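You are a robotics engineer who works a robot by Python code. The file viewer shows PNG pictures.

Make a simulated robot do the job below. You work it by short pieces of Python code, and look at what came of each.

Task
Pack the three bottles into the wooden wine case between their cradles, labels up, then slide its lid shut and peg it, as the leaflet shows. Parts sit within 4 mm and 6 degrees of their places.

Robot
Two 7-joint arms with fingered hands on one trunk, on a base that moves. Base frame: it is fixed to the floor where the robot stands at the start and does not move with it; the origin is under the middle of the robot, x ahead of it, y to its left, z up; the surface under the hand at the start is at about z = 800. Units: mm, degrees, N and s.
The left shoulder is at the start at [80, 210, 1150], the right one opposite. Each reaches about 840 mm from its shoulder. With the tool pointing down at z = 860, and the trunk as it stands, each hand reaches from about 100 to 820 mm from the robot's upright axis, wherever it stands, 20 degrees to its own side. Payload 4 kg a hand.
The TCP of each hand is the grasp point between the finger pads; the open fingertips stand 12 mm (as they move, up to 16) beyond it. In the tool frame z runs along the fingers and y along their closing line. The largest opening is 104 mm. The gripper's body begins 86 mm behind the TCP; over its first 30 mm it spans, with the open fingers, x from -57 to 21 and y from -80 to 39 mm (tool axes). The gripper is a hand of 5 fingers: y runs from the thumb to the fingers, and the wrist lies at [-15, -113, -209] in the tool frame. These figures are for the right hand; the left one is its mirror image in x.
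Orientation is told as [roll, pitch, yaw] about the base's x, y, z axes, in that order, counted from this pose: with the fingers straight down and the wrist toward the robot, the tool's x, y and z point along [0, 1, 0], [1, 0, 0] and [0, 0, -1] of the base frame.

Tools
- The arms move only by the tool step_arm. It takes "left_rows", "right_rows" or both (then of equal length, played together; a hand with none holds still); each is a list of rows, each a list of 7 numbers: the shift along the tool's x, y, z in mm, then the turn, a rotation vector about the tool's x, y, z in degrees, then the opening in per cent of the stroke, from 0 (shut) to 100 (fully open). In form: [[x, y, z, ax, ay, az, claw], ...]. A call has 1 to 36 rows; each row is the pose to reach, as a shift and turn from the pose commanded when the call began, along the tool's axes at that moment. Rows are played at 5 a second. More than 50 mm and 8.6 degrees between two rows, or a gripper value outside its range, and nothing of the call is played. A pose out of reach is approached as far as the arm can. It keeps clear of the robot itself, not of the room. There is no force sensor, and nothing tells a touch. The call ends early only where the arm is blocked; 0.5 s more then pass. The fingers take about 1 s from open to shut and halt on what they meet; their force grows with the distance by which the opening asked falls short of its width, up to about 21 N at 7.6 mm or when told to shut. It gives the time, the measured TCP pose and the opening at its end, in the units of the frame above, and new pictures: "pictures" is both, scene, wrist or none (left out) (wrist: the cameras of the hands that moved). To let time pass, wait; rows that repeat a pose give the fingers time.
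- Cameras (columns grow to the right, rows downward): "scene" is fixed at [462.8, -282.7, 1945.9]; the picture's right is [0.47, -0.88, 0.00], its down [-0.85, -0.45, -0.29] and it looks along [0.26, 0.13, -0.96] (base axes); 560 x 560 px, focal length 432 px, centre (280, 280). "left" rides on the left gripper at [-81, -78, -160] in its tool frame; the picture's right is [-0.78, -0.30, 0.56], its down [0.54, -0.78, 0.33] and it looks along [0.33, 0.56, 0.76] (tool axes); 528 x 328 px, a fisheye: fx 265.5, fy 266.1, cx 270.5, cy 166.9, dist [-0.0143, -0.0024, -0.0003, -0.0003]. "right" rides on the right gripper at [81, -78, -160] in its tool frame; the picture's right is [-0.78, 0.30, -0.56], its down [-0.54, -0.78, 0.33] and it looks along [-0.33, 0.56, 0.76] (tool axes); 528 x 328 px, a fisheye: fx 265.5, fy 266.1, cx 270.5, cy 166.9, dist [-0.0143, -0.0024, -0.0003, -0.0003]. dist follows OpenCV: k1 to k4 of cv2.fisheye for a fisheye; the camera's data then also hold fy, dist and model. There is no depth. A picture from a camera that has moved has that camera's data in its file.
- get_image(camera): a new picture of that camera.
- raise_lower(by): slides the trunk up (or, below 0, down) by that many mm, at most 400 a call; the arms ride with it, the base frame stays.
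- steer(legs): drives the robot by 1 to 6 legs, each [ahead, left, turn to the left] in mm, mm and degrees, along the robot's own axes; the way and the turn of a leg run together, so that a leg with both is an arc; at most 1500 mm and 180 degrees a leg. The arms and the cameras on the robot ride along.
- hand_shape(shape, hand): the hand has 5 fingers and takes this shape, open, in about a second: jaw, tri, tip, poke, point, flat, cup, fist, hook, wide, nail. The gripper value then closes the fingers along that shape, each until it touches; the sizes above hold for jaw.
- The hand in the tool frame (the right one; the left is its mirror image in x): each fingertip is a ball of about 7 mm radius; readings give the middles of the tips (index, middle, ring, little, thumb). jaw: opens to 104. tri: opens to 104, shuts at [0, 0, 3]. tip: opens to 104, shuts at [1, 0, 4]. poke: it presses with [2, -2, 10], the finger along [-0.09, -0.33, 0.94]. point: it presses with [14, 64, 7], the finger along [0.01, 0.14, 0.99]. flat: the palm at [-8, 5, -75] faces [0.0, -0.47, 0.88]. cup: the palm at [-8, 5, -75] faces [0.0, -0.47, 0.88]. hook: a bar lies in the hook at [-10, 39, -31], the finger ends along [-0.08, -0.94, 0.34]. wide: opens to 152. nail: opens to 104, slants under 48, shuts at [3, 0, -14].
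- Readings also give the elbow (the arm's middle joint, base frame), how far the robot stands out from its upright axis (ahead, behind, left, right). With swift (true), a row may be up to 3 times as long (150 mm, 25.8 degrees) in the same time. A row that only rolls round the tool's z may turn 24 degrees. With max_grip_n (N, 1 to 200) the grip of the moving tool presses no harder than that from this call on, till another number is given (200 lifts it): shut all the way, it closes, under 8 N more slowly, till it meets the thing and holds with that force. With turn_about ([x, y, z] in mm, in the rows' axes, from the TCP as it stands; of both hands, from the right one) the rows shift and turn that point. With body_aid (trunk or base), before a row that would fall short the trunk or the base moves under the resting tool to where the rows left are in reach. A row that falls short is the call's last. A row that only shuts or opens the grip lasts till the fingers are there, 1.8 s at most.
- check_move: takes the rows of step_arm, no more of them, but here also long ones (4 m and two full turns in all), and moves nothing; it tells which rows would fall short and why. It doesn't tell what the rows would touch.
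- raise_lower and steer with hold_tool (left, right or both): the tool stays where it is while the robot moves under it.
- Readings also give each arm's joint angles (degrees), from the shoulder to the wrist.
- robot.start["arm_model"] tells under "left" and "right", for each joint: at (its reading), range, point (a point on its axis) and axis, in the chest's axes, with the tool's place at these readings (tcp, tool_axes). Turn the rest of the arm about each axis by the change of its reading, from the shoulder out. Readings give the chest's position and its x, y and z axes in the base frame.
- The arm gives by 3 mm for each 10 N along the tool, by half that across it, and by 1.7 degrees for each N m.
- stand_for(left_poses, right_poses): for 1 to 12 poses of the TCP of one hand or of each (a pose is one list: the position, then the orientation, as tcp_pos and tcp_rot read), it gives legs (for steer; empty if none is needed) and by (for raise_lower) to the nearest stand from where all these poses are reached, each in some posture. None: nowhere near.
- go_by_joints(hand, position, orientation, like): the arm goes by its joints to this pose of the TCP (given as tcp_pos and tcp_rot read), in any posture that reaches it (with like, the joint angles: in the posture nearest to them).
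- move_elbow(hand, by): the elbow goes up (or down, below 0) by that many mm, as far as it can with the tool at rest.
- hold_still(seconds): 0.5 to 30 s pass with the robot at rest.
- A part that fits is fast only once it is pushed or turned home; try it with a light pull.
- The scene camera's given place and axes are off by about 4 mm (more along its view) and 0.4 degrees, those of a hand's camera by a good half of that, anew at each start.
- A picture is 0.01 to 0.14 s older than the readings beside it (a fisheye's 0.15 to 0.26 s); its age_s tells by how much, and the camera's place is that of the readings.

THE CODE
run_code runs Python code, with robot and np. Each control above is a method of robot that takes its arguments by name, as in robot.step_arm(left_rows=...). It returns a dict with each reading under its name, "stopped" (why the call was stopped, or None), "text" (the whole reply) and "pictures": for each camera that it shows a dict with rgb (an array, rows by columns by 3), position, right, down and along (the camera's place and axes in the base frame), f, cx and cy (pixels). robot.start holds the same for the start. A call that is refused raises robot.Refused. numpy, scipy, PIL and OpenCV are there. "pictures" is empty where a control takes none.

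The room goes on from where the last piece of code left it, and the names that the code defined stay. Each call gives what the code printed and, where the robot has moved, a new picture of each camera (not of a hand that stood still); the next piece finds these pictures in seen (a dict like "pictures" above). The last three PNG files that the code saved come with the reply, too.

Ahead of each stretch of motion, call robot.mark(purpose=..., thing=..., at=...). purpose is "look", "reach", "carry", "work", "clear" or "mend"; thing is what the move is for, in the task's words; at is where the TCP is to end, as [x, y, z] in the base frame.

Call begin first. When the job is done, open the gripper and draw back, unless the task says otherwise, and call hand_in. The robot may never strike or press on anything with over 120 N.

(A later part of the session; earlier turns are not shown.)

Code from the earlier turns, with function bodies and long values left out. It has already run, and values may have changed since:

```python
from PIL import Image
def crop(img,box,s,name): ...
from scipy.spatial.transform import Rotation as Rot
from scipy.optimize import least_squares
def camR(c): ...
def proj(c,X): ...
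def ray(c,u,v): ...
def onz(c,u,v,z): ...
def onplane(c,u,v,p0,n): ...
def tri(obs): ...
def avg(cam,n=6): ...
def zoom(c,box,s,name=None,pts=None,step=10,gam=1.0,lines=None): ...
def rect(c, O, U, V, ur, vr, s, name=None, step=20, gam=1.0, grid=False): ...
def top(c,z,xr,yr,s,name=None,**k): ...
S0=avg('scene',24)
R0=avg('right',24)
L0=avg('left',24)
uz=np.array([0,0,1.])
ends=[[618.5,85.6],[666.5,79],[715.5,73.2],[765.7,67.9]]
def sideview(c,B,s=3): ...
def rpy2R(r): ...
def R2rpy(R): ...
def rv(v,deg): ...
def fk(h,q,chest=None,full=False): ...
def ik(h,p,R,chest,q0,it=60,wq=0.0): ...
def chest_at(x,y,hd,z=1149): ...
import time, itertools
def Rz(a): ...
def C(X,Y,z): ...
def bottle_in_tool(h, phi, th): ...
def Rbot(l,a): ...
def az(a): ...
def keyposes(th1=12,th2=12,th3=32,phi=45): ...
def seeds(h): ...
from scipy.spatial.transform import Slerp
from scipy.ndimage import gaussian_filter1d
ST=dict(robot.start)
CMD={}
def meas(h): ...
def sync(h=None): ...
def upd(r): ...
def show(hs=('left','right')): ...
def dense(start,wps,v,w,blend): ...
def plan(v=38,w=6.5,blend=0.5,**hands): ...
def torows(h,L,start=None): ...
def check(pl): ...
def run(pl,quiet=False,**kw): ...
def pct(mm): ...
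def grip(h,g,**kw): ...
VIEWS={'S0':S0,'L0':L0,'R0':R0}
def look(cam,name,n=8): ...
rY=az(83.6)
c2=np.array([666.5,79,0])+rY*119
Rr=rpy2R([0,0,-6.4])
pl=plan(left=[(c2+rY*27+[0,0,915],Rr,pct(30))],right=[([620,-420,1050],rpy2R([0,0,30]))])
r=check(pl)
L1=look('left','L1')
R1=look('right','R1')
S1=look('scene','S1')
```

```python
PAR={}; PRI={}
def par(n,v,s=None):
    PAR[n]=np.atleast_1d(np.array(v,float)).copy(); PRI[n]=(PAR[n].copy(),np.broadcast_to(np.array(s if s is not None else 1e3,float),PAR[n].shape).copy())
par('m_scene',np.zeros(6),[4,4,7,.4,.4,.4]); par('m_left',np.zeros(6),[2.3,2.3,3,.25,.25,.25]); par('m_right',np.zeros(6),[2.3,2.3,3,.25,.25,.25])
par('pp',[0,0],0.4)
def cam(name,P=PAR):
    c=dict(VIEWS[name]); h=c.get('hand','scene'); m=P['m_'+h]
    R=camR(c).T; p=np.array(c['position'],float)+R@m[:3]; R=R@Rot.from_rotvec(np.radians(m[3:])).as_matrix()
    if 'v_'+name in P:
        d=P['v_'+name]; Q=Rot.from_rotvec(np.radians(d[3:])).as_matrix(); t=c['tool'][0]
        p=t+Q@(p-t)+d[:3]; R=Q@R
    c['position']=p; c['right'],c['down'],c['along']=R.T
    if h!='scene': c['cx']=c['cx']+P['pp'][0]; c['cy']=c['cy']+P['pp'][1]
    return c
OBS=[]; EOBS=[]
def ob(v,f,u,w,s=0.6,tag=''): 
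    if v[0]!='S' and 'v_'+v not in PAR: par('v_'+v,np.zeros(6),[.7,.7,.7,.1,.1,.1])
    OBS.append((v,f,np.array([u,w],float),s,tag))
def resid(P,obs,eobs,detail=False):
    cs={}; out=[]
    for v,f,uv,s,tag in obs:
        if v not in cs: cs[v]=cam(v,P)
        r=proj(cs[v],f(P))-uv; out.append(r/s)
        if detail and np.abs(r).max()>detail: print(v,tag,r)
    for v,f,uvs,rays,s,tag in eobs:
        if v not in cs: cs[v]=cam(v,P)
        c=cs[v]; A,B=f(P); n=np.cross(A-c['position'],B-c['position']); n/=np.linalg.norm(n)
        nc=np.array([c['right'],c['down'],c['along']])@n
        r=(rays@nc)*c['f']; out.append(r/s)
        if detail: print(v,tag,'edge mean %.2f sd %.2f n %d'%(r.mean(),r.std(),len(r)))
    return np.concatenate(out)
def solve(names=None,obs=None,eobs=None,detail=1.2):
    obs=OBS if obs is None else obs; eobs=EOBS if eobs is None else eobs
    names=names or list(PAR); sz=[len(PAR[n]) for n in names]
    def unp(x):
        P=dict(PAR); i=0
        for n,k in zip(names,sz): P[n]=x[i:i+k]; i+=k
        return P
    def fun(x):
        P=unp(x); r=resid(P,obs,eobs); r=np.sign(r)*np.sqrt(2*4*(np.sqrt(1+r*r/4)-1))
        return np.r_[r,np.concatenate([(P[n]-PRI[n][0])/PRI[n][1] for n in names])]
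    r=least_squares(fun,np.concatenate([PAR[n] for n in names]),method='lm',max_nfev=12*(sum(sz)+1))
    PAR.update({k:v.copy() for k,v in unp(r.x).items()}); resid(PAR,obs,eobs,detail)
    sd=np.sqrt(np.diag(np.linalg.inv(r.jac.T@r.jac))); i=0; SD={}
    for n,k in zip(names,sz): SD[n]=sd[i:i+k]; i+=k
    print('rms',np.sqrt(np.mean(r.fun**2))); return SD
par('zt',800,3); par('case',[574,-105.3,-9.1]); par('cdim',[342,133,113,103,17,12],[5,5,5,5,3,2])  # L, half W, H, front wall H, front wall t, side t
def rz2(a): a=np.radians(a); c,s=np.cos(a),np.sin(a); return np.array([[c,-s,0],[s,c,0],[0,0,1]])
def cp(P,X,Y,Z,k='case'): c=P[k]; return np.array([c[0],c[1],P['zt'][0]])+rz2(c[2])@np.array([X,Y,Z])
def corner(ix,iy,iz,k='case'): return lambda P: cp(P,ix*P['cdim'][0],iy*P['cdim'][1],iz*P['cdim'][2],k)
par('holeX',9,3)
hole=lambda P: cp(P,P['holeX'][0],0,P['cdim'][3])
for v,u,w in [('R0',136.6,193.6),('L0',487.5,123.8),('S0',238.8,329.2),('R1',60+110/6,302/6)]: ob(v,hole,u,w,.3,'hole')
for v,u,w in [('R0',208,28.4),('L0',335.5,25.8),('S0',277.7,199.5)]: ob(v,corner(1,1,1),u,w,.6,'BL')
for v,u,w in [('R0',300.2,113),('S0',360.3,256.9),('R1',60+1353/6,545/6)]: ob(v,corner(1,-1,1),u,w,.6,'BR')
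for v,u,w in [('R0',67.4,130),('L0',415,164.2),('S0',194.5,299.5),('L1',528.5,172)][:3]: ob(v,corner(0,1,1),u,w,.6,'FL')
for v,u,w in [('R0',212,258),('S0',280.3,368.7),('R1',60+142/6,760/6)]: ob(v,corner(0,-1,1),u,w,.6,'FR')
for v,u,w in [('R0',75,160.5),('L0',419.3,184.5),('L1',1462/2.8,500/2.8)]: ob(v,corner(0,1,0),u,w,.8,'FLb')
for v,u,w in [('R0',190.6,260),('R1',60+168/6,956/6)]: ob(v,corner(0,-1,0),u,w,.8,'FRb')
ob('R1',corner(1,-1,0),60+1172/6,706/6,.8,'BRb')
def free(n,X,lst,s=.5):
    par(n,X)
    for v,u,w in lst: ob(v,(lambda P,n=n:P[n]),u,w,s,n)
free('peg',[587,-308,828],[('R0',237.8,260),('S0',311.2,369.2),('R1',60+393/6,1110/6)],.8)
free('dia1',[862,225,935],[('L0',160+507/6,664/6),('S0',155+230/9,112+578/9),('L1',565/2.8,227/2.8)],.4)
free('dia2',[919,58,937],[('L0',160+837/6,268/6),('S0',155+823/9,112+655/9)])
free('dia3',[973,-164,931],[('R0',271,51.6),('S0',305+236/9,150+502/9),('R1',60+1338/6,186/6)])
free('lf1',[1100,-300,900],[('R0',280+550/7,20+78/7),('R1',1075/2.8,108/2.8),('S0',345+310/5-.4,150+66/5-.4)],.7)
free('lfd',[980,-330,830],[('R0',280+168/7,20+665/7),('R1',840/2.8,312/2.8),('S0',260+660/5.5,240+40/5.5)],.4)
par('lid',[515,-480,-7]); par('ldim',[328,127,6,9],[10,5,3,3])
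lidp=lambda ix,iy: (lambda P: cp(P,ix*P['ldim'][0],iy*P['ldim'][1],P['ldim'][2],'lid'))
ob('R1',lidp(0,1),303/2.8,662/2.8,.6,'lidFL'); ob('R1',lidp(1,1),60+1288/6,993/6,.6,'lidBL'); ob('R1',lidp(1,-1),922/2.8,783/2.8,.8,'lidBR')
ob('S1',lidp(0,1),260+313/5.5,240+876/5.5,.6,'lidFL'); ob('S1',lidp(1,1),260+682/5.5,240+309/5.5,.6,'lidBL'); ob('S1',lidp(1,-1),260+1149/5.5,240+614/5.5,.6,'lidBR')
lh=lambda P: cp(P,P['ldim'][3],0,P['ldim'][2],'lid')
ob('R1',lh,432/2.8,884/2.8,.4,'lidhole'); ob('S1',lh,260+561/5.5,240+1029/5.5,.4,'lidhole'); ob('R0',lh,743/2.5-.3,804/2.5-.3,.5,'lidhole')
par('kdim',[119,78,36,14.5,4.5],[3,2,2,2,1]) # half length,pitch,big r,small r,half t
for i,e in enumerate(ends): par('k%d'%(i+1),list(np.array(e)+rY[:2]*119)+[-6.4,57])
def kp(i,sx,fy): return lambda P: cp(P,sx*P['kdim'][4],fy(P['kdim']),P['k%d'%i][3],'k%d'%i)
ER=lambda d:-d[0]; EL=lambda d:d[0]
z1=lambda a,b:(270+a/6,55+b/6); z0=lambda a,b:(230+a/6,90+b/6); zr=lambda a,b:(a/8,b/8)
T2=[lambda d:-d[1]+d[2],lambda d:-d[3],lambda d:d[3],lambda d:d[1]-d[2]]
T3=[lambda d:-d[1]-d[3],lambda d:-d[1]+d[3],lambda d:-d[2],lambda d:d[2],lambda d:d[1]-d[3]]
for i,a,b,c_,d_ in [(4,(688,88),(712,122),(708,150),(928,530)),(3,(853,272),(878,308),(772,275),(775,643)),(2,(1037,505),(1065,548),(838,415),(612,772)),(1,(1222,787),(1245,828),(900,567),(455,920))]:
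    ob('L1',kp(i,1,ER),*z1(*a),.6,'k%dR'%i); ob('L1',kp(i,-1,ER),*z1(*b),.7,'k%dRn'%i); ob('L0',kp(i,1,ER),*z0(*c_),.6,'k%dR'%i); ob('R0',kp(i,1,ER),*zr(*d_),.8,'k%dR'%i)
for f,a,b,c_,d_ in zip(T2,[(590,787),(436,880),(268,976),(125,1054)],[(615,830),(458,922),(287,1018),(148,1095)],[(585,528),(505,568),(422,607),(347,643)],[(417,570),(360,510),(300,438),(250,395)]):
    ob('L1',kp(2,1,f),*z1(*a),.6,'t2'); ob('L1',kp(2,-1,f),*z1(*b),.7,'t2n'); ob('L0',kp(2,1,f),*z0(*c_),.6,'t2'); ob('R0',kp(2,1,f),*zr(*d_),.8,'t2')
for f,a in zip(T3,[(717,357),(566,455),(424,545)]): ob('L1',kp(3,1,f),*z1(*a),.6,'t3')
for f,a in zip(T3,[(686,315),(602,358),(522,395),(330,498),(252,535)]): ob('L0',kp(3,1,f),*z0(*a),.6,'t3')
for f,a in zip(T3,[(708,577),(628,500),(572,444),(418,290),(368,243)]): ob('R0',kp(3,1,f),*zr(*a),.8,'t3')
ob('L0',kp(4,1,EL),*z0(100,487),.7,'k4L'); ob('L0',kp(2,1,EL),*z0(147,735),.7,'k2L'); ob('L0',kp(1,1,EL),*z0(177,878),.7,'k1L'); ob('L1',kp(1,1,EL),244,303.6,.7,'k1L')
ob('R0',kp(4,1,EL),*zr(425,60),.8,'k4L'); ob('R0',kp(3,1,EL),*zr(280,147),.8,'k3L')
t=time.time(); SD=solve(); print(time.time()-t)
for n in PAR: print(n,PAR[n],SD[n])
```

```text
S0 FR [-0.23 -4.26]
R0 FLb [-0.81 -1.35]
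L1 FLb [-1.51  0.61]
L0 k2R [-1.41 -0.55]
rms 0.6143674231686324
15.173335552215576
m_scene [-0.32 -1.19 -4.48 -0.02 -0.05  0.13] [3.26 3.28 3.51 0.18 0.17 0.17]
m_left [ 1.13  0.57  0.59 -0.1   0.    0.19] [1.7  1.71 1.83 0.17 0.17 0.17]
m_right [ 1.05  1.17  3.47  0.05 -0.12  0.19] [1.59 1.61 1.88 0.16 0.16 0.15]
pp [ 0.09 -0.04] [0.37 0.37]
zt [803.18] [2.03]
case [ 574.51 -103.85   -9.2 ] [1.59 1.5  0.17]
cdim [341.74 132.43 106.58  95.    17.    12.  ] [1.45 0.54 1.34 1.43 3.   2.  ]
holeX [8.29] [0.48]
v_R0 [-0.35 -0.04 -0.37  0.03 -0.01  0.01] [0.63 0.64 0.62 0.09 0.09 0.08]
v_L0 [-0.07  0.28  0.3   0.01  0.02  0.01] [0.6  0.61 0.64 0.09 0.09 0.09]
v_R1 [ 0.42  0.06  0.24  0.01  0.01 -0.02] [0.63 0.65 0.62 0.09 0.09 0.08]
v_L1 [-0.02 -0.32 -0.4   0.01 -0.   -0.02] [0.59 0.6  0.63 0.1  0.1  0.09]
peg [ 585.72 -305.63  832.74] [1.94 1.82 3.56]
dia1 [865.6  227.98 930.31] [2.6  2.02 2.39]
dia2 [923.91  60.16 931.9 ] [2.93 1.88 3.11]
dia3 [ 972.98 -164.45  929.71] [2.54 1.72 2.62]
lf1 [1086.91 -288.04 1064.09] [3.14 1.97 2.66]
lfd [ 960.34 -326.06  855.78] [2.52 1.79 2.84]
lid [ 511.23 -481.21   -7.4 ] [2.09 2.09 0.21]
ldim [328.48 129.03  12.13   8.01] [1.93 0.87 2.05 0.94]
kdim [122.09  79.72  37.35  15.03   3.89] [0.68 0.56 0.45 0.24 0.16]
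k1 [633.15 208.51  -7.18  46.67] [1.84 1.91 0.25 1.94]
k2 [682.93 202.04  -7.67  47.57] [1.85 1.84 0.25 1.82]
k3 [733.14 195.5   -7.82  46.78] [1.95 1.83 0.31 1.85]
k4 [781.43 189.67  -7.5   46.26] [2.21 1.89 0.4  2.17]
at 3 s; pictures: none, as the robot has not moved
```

```python
OBS[:]=[o if not(o[0]=='S0' and o[4]=='FR') else (o[0],corner(0,-1,0),o[2],o[3],'FRb') for o in OBS]
from scipy.ndimage import map_coordinates
def edge(v,f,t0=0.05,t1=0.95,n=12,w=2.0,s=0.5,tag='',mode='any',store=EOBS,sign=0):
    if v[0]!='S' and 'v_'+v not in PAR: par('v_'+v,np.zeros(6),[.7,.7,.7,.1,.1,.1])
    c=cam(v); A,B=f(PAR); img=c['rgb'].astype(float)
    if mode=='sat': ch=[(img[...,0]-img[...,2])]
    elif mode=='lum': ch=[img.mean(2)]
    else: ch=[img[...,k] for k in range(3)]
    uvs=[]; o=np.arange(-w-1,w+1.01,.1)
    for t in np.linspace(t0,t1,n):
        p=proj(c,A+(B-A)*t); q=proj(c,A+(B-A)*(t+.01)); d=(q-p)/np.linalg.norm(q-p); nn=np.array([-d[1],d[0]])
        g=p[None,None]+o[:,None,None]*nn+np.arange(-3,3.1,1)[None,:,None]*d
        if g[...,0].min()<1 or g[...,1].min()<1 or g[...,0].max()>img.shape[1]-2 or g[...,1].max()>img.shape[0]-2: continue
        pr=np.array([map_coordinates(x,[g[...,1],g[...,0]],order=1).mean(1) for x in ch])
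        gr=gaussian_filter1d(pr,5,axis=1,order=1,mode='nearest')
        m=np.linalg.norm(gr,axis=0) if sign==0 else sign*gr.sum(0)
        m=m[10:-10]; j=m.argmax()
        if j==0 or j==len(m)-1: continue
        uvs.append(p+o[10+j]*nn)
    if len(uvs)<2: print('no edge',v,tag); return
    c0=dict(c); c0['right'],c0['down'],c0['along']=np.eye(3)
    rays=np.array([ray(c0,*u) for u in uvs]); store.append((v,f,np.array(uvs),rays,s*max(1,np.sqrt(len(uvs)/4)),tag))
def seg(a,b): return lambda P:(a(P),b(P))
def cpt(fx,k='case'): return lambda P: cp(P,*fx(P['cdim']),k)
def ce(fa,fb,k='case'): return seg(cpt(fa,k),cpt(fb,k))
def CE(k='case'): return dict(
 topL=ce(lambda d:(0,d[1],d[2]),lambda d:(d[0],d[1],d[2]),k), topR=ce(lambda d:(0,-d[1],d[2]),lambda d:(d[0],-d[1],d[2]),k),
 topB=ce(lambda d:(d[0],d[1],d[2]),lambda d:(d[0],-d[1],d[2]),k),
 botL=ce(lambda d:(0,d[1],0),lambda d:(d[0],d[1],0),k), botR=ce(lambda d:(0,-d[1],0),lambda d:(d[0],-d[1],0),k),
 botF=ce(lambda d:(0,d[1],0),lambda d:(0,-d[1],0),k),
 inL=ce(lambda d:(0,d[1]-d[5],d[2]),lambda d:(d[0],d[1]-d[5],d[2]),k), inR=ce(lambda d:(0,d[5]-d[1],d[2]),lambda d:(d[0],d[5]-d[1],d[2]),k),
 inF=ce(lambda d:(d[4],d[1]-d[5],d[3]),lambda d:(d[4],d[5]-d[1],d[3]),k), topF=ce(lambda d:(0,d[1]-d[5],d[3]),lambda d:(0,d[5]-d[1],d[3]),k))
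E=CE()
EOBS.clear()
for v,e,t0,t1,m in [('R0','topL',.05,.95,'sat'),('R0','topB',.05,.95,'sat'),('R0','topR',.05,.45,'sat'),('R0','botF',.05,.95,'sat'),('R0','inF',.05,.95,'lum'),
   ('L0','topB',.03,.4,'sat'),('L0','topR',.25,.7,'sat'),('L0','botF',.05,.8,'sat'),('L0','inF',.05,.8,'lum'),('L0','botL',.05,.5,'sat'),('L0','inL',.1,.7,'lum'),
   ('S1','topL',.05,.95,'sat'),('S1','topB',.05,.95,'sat'),('S1','botR',.05,.8,'sat'),('S1','botF',.15,.95,'sat'),('S1','inF',.05,.95,'lum'),('S1','inR',.25,.7,'lum'),
   ('R1','topB',.3,.95,'sat'),('R1','botR',.05,.95,'sat'),('R1','inF',.2,.95,'lum'),('R1','inR',.1,.7,'lum'),
   ('L1','botL',.05,.75,'sat')]:
    edge(v,E[e],t0,t1,mode=m,tag=e,w=2.5)
SD=solve()
for n in PAR: print(n,PAR[n],SD[n])
def caselines(k='case'): return [f(PAR) for f in CE(k).values()]
zoom(cam('R0'),(55,20,310,275),5,'a.png',lines=caselines())
zoom(cam('L0'),(325,0,528,200),6,'b.png',lines=caselines())
```

```text
R0 FLb [-0.82 -1.69]
L1 FLb [-2.53  0.74]
L0 k2R [-1.31 -0.63]
R0 topL edge mean -0.12 sd 0.08 n 12
R0 topB edge mean 0.03 sd 0.17 n 11
R0 topR edge mean 0.05 sd 0.06 n 12
R0 botF edge mean -0.10 sd 0.18 n 12
R0 inF edge mean 0.08 sd 0.14 n 12
L0 topB edge mean -0.04 sd 0.07 n 11
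L0 topR edge mean -0.00 sd 0.04 n 10
L0 botF edge mean -0.10 sd 0.10 n 12
L0 inF edge mean 0.00 sd 0.08 n 12
L0 botL edge mean 0.07 sd 0.12 n 12
L0 inL edge mean 0.05 sd 0.34 n 12
S1 topL edge mean -0.35 sd 0.07 n 12
S1 topB edge mean -0.14 sd 0.09 n 12
S1 botR edge mean 0.16 sd 0.06 n 12
S1 botF edge mean 0.01 sd 0.13 n 12
S1 inF edge mean -0.06 sd 0.06 n 12
S1 inR edge mean 0.04 sd 0.02 n 12
R1 topB edge mean 0.06 sd 0.09 n 12
R1 botR edge mean 0.05 sd 0.06 n 12
R1 inF edge mean -0.04 sd 0.13 n 12
R1 inR edge mean 0.04 sd 0.09 n 12
L1 botL edge mean -0.10 sd 0.18 n 12
rms 0.43989867388709464
m_scene [-0.17 -0.06 -4.52  0.   -0.06  0.11] [3.16 3.12 3.29 0.17 0.16 0.16]
m_left [ 0.84  0.7   0.5  -0.15  0.07  0.23] [1.64 1.65 1.78 0.15 0.14 0.16]
m_right [ 1.36  1.2   3.13  0.02 -0.12  0.17] [1.54 1.54 1.8  0.14 0.14 0.14]
pp [ 0.27 -0.  ] [0.15 0.17]
zt [802.53] [1.91]
case [ 574.56 -103.66   -9.23] [1.54 1.44 0.16]
cdim [341.64 133.12 107.16  95.06  15.98  10.21] [1.23 0.46 0.97 1.11 0.41 0.4 ]
holeX [8.03] [0.4]
v_R0 [-0.31  0.02 -0.22  0.03 -0.    0.  ] [0.62 0.64 0.6  0.09 0.08 0.08]
v_L0 [0.1  0.4  0.2  0.03 0.02 0.01] [0.58 0.59 0.62 0.09 0.09 0.08]
v_R1 [ 0.43 -0.02  0.13  0.01  0.   -0.01] [0.63 0.64 0.6  0.09 0.09 0.08]
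v_L1 [-0.2  -0.39 -0.28 -0.01  0.01 -0.02] [0.58 0.58 0.61 0.09 0.1  0.09]
peg [ 585.43 -305.86  832.55] [1.88 1.75 3.5 ]
dia1 [864.7  227.99 930.66] [2.47 1.95 2.25]
dia2 [923.44  60.41 931.62] [2.83 1.83 2.97]
dia3 [ 972.5  -164.46  929.73] [2.46 1.68 2.49]
lf1 [1086.37 -287.98 1064.06] [3.04 1.92 2.52]
lfd [ 959.92 -326.09  855.82] [2.43 1.72 2.69]
lid [ 510.94 -481.55   -7.37] [2.   1.97 0.2 ]
ldim [328.43 129.03  12.77   7.99] [1.87 0.84 1.95 0.94]
kdim [122.07  79.7   37.36  15.03   3.88] [0.66 0.54 0.45 0.23 0.16]
k1 [632.74 208.77  -7.2   47.68] [1.78 1.85 0.25 1.54]
k2 [682.48 202.28  -7.68  48.55] [1.76 1.78 0.24 1.36]
k3 [732.64 195.76  -7.82  47.74] [1.84 1.77 0.31 1.35]
k4 [780.9  189.92  -7.5   47.18] [2.09 1.83 0.39 1.74]
at 3 s; pictures: a.png, b.png
```

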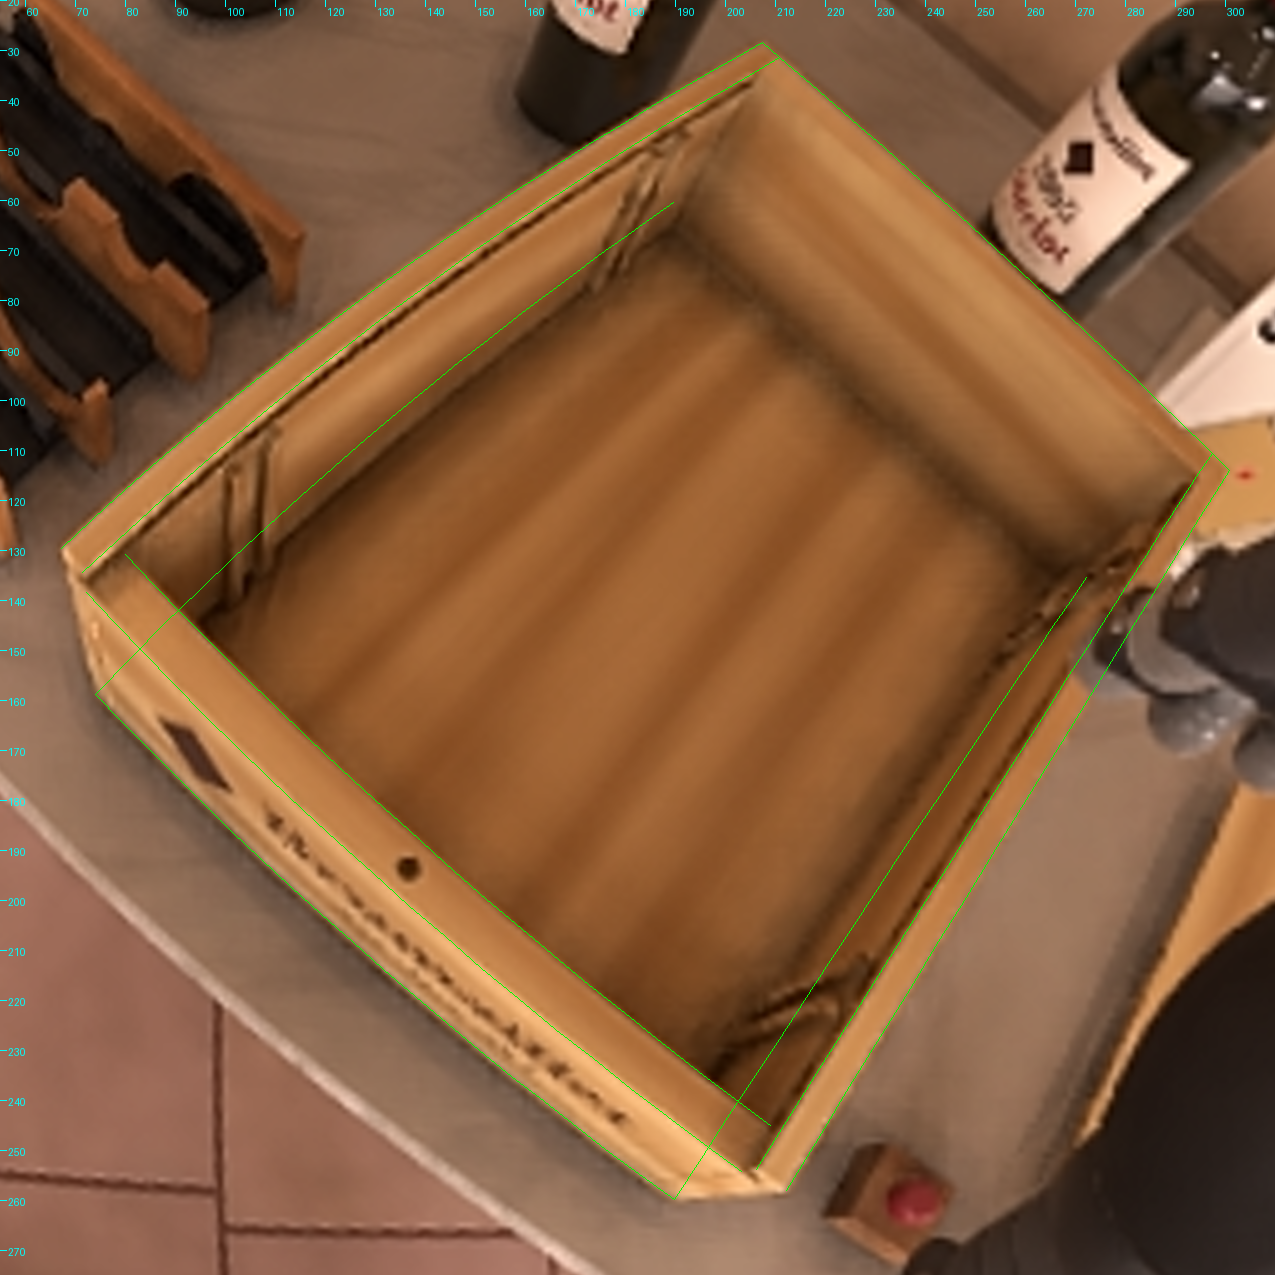

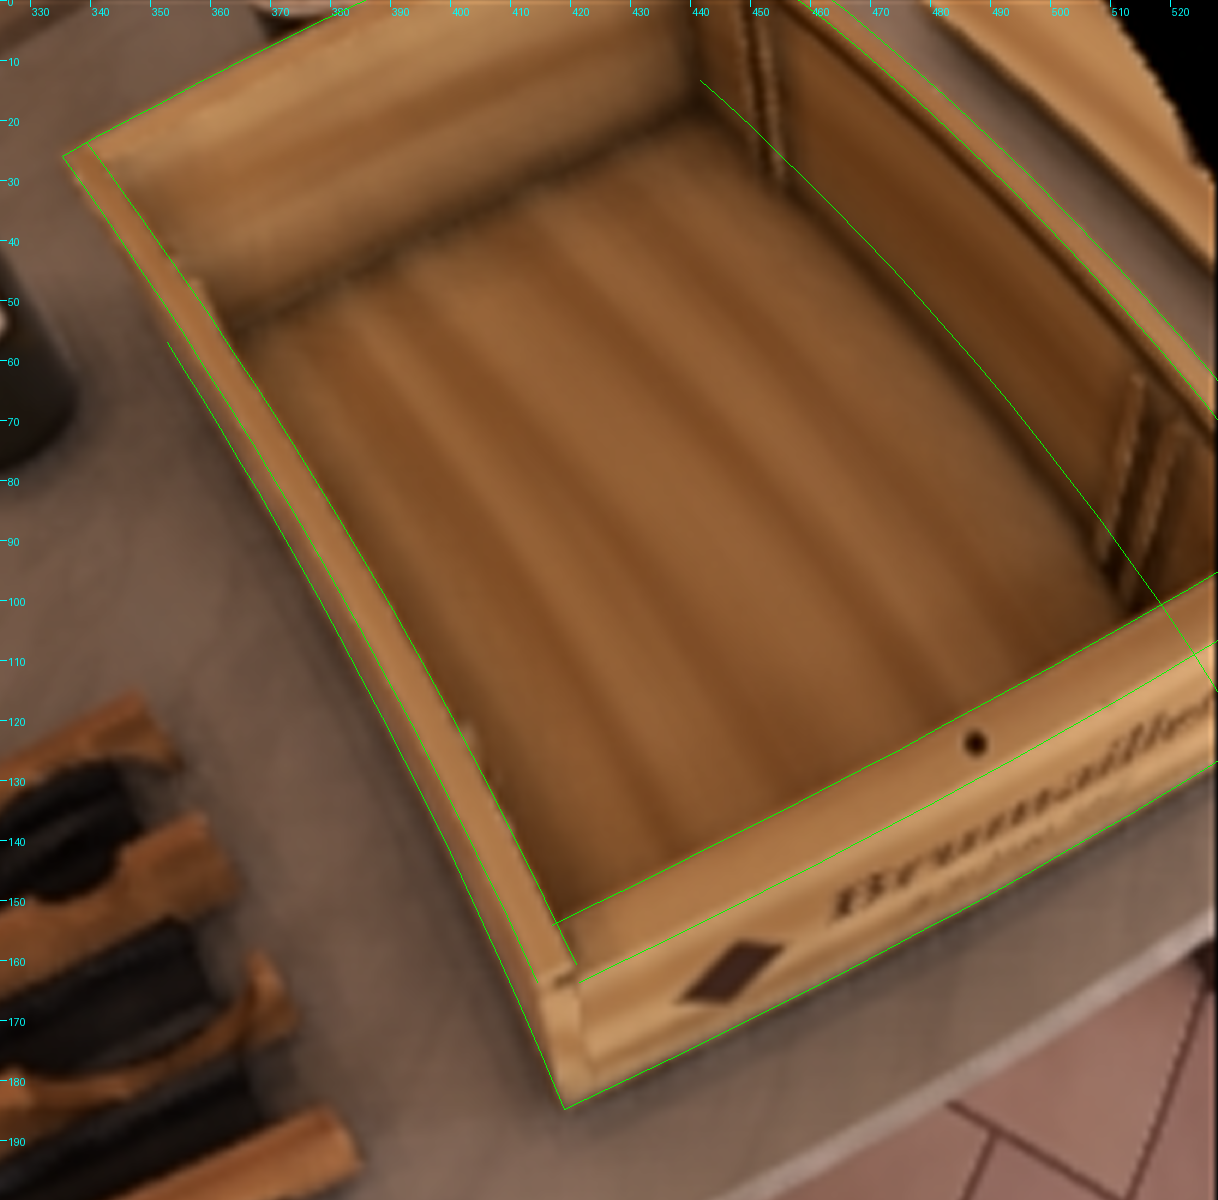

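```python
def toolplane(name,x,s=5,vr=(-150,30),ur=(-110,110),gam=.7):
    c=cam(name); p,R=c['tool']; return np.array(rect(c,p+R[:,0]*x,R[:,1],R[:,2],ur,vr,s,gam=gam,step=10,grid=True))
Image.fromarray(toolplane('L1',-3,6)).save('a.png')
def caseplane(name,Y,s=4,ur=(-10,350),vr=(115,0),gam=.8,k='case'):
    R=rz2(PAR[k][2]); return np.array(rect(cam(name),cp(PAR,0,Y,0,k),R[:,0],uz,ur,vr,s,gam=gam,step=10))
Image.fromarray(np.vstack([caseplane('R0',119),caseplane('R1',119),caseplane('L0',-119)])).save('b.png')
def kplane(name,i,s=5):
    k='k%d'%i; R=rz2(PAR[k][2]); return np.array(rect(cam(name),cp(PAR,-4,0,0,k),R[:,1],uz,(135,-135),(60,-5),s,gam=.7,step=10,grid=True))
Image.fromarray(np.vstack([kplane('L1',i) for i in (2,3,4)])).save('c.png')
```

```text
at 3 s; pictures: a.png, b.png, c.png
```

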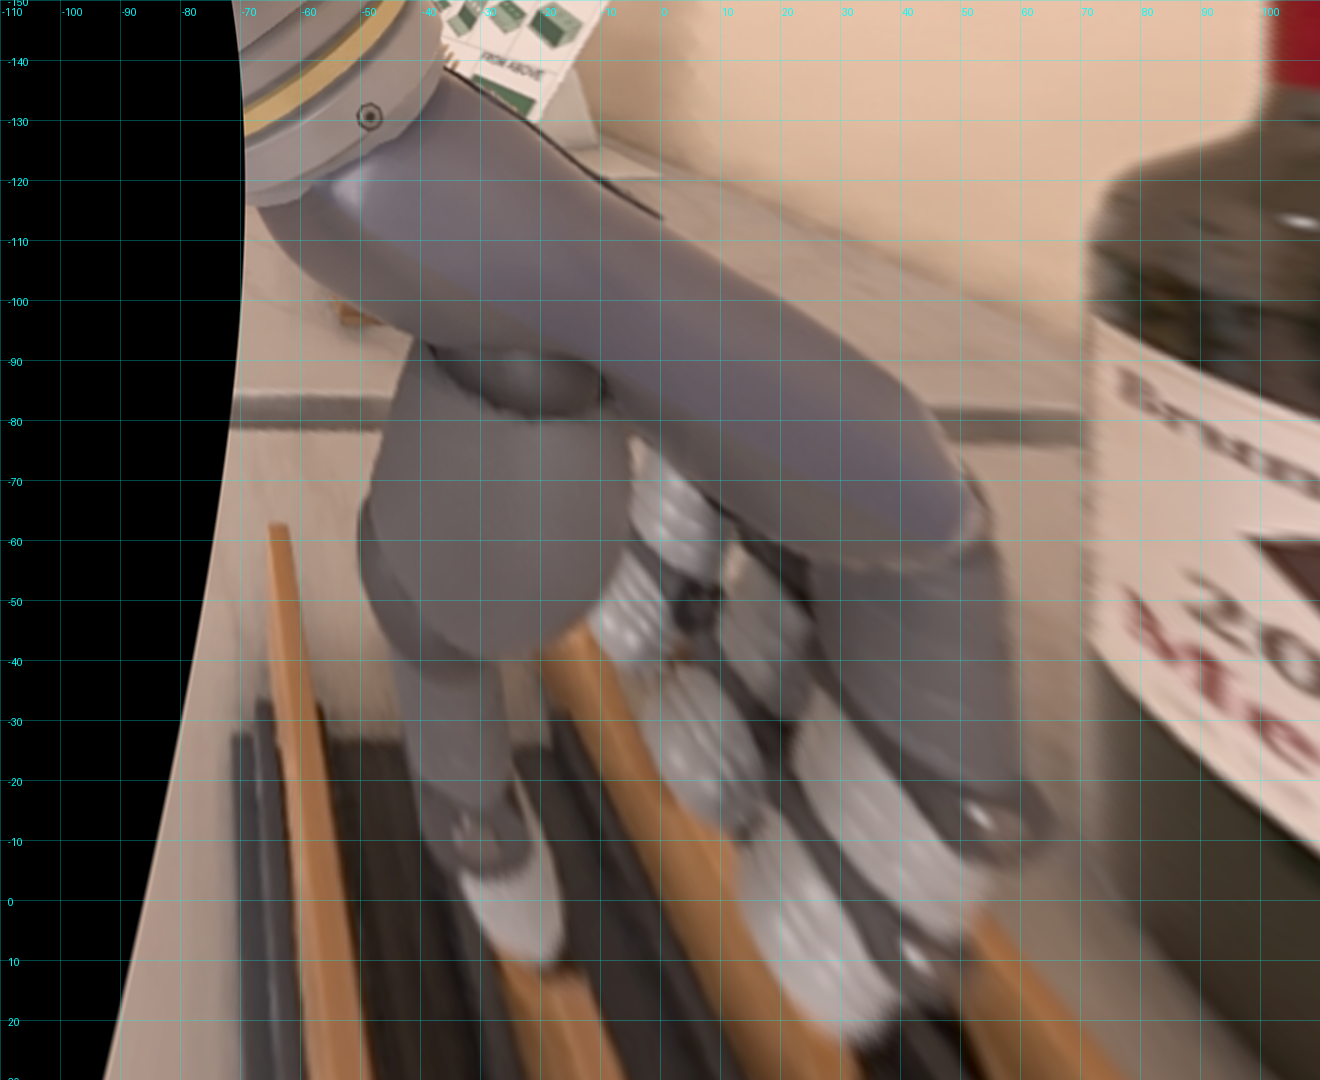

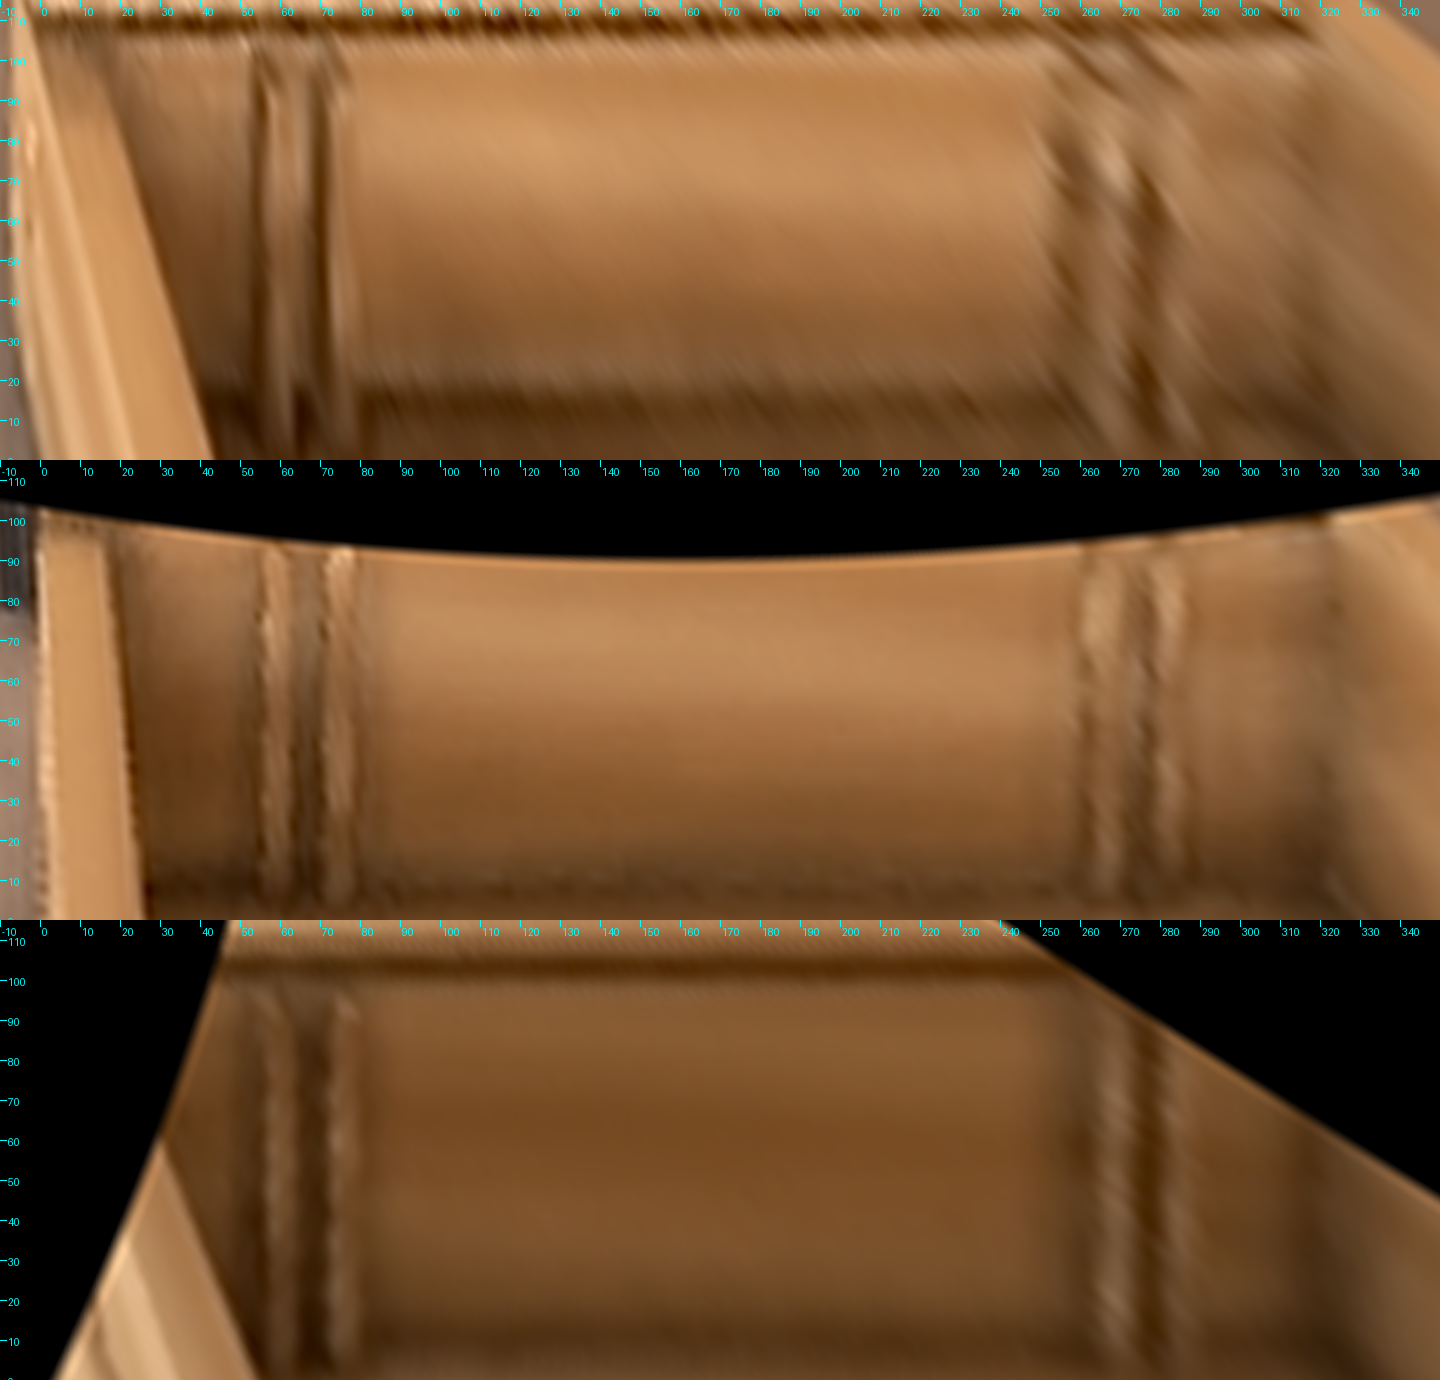

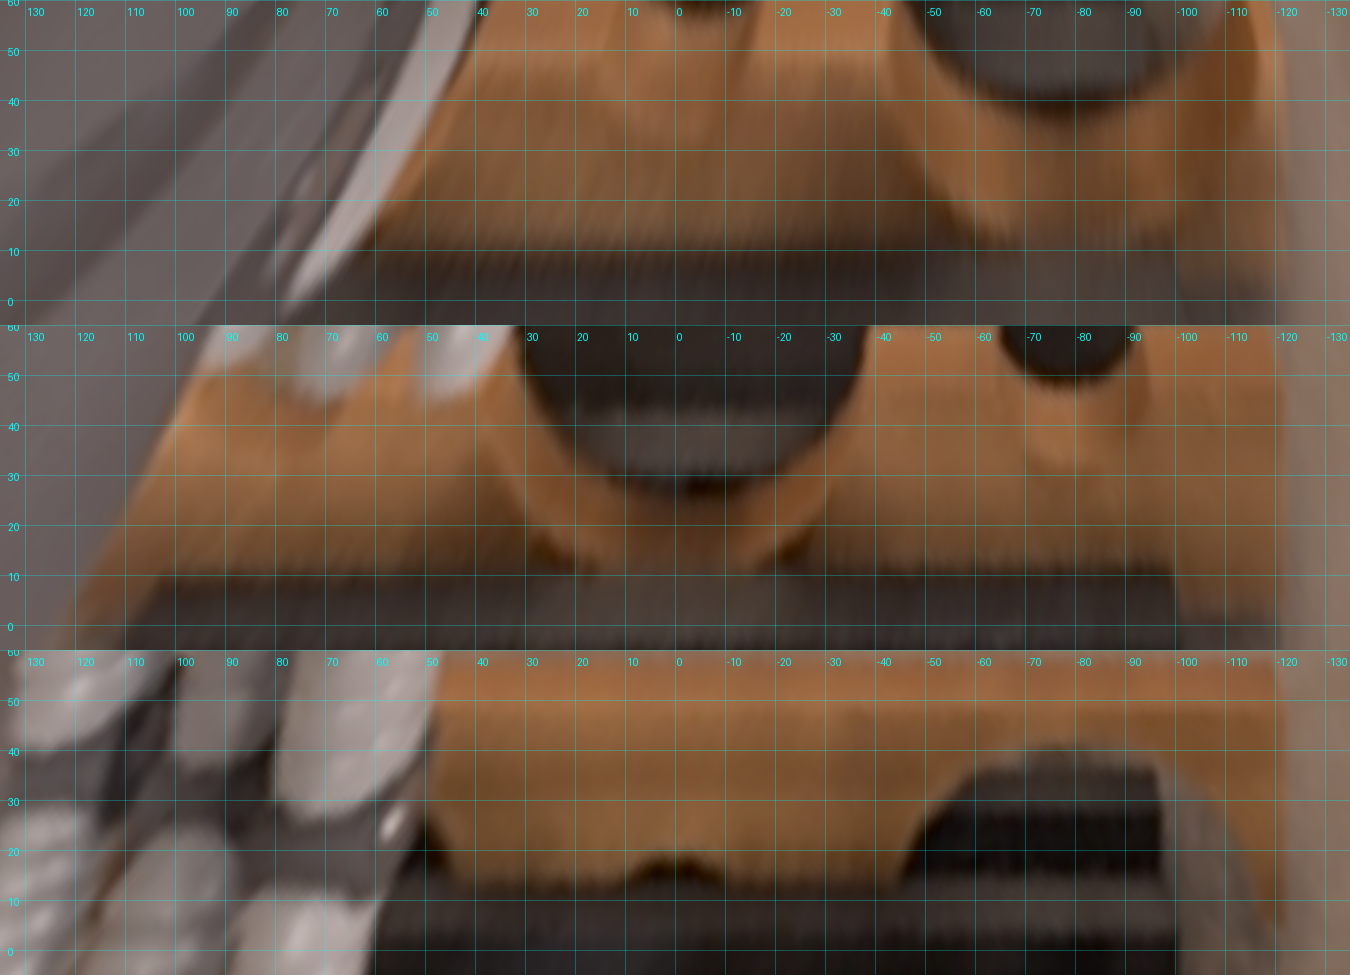

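```python
def Kp(i,X,Y,Z): return cp(PAR,X,Y,Z,'k%d'%i)
def C(X,Y,Z,k='case'): return cp(PAR,X,Y,Z,k)
Rk=rpy2R([0,0,-7.6])
g2=Kp(2,0.6,27,41)
print(g2)
robot.mark(purpose='reach',thing='lower front cradle',at=list(map(float,g2)))
run(plan(left=[(g2+[0,0,35],Rk,pct(26)),(g2,Rk,pct(26),22)]))
grip('left',0)
print(ST['left_fingertips'])
```

```text
[686.69 228.96 843.53]
t 4.5 stopped None base [2.9, -0.6, 0.3] chest [3.8, -0.7, 1148.8]
left [686.3 230.2 845. ] [-0.2, 0.0, -7.5] w 27.3 | meas-cmd [-0.39  1.24  1.47] [-0.2   0.03  0.1 ] 
   q [-16.0, 58.1, 48.6, 58.5, -20.3, -70.3, -33.7] elbow [316.9, 129.8, 982.0]
t 6.2 stopped None base [2.9, -0.6, 0.3] chest [4.0, -0.7, 1148.7]
left [686.1 229.2 843.8] [-0.1, 0.0, -7.4] w 3.0 | meas-cmd [-0.59  0.24  0.27] [-0.1   0.01  0.2 ] 
   q [-16.1, 57.9, 48.6, 58.6, -20.2, -70.2, -33.6] elbow [309.8, 124.8, 979.3]
[[-10.0, 6.9, 4.6], [11.5, 7.9, 3.7], [27.1, 1.1, 1.1], [43.8, 4.6, -12.2], [-2.8, -9.2, 2.4]]
at 6 s; pictures: scene, left
```

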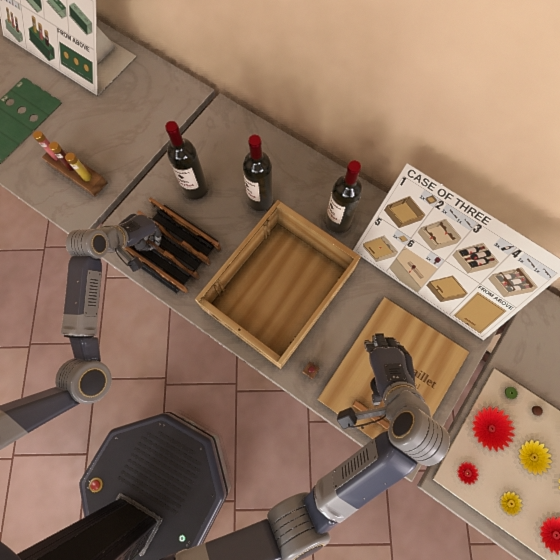

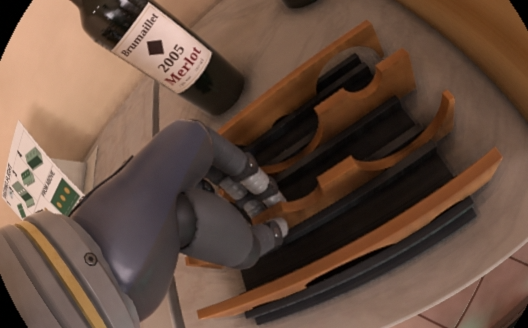

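```python
L2=look('left','L2')
def klines(i):
    d=PAR['kdim']; h=PAR['k%d'%i][3]
    return [(Kp(i,s*d[4],-d[0],h),Kp(i,s*d[4],d[0],h)) for s in(1,-1)]+[(Kp(i,-d[4],-d[0],h),Kp(i,-d[4],-d[0],h-44))]
zoom(cam('L2'),(170,0,520,328),3.6,'a.png',gam=.65,lines=klines(2)+klines(1)+klines(3)+klines(4))
zoom(cam('L2'),(220,140,360,280),8,'b.png',gam=.6)
```

```text
at 6 s; pictures: a.png, b.png
```

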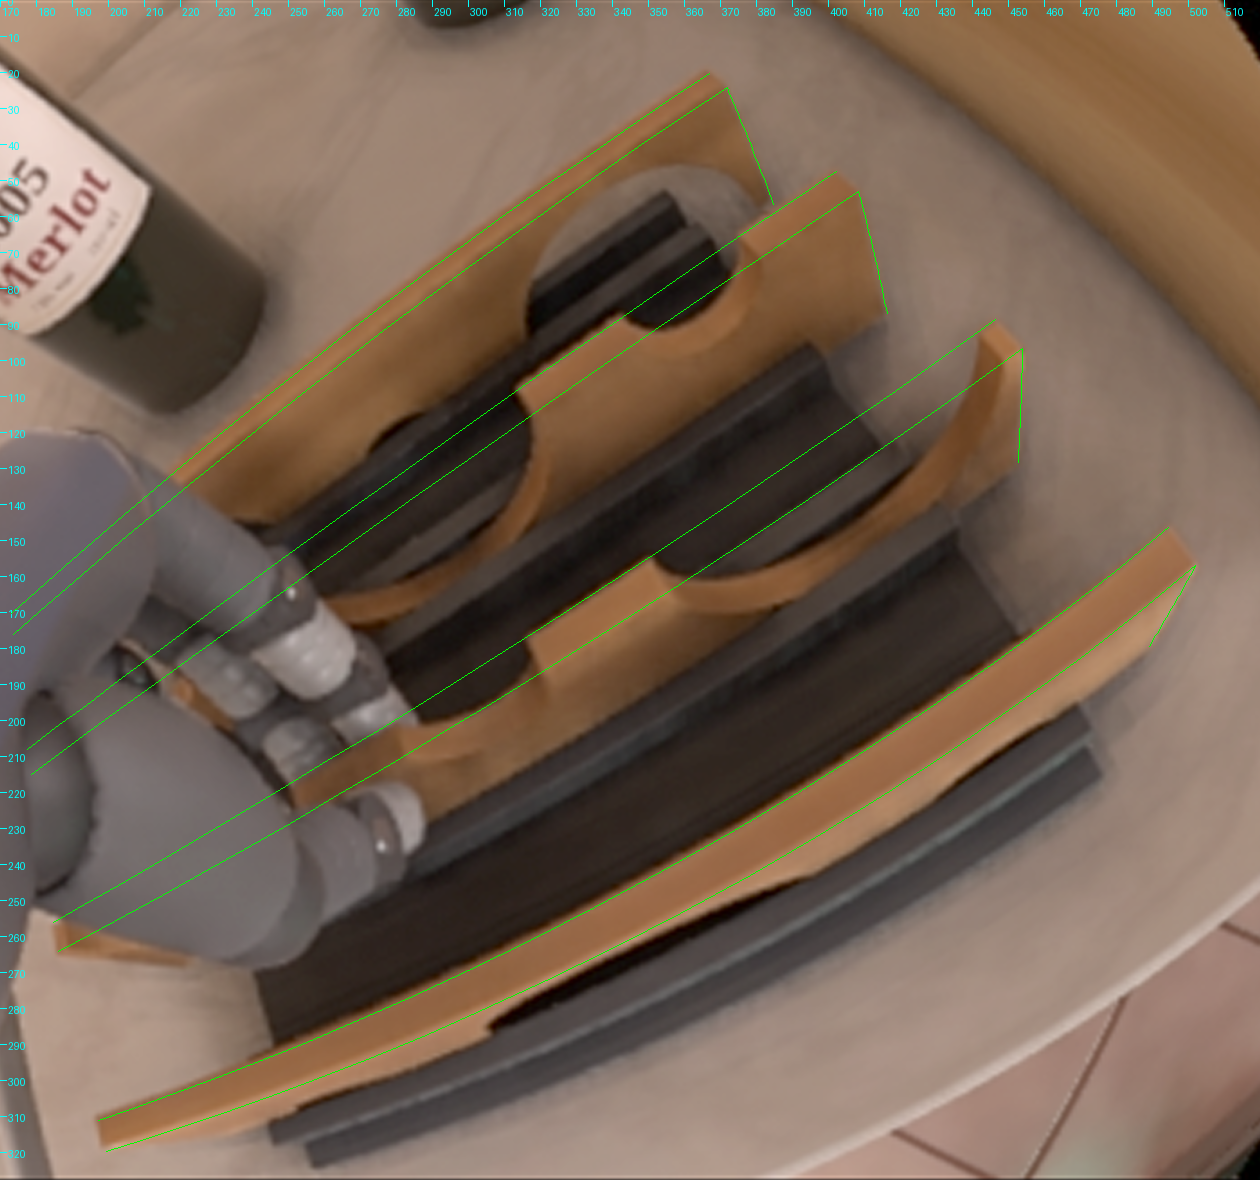

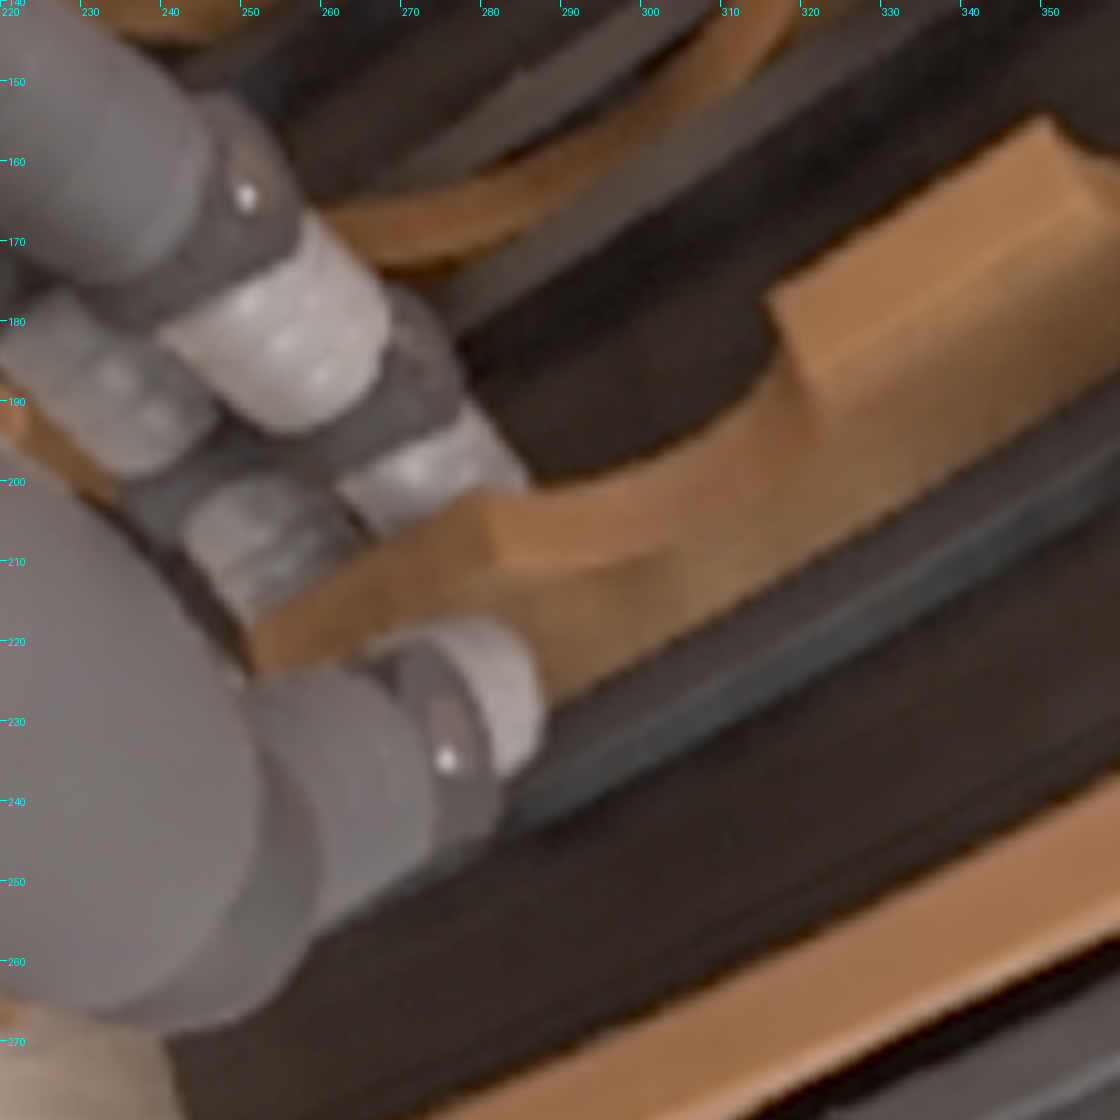

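```python
Rc=rpy2R([0,0,-9.2])
robot.mark(purpose='carry',thing='lower front cradle',at=list(map(float,C(67.6,27,45))))
pl=plan(left=[(g2+[0,0,30],Rk,0,20),(g2+[0,0,135],Rk),(C(67.6,27,176),Rc),(C(67.6,27,156),Rc,0,25)],blend=.6)
check(pl); run(pl)
print(ST['left_fingertips'])
L3=look('left','L3'); R3=look('right','R3'); S3=look('scene','S3')
zoom(cam('L3'),(170,0,528,328),3.8,'a.png',gam=.75,lines=caselines())
zoom(cam('S3'),(170,220,320,380),7,'b.png',gam=.75)
```

```text
16 rows: every row is in reach
left fingertips at the last pose, as now bent (base frame): [[651.0, -99.0, 955.0], [655.0, -78.0, 955.0], [651.0, -61.0, 958.0], [656.0, -46.0, 971.0], [636.0, -88.0, 957.0]]
t 10.0 stopped None base [2.9, -0.6, 0.3] chest [4.5, -1.9, 1149.9]
left [646.7 -87.2 959.4] [0.1, 0.0, -9.2] w 1.2 | meas-cmd [1.08 0.66 0.87] [ 0.1  -0.02  0.  ] 
   q [-44.2, 70.7, 34.3, 51.2, -39.5, -76.6, 6.0] elbow [270.3, 8.0, 1034.3]
[[-13.5, 3.3, 2.8], [12.5, 8.4, 5.0], [27.0, 0.7, 0.5], [43.8, 4.6, -12.2], [0.0, -11.7, 3.0]]
at 10 s; pictures: scene, left, a.png, b.png
```

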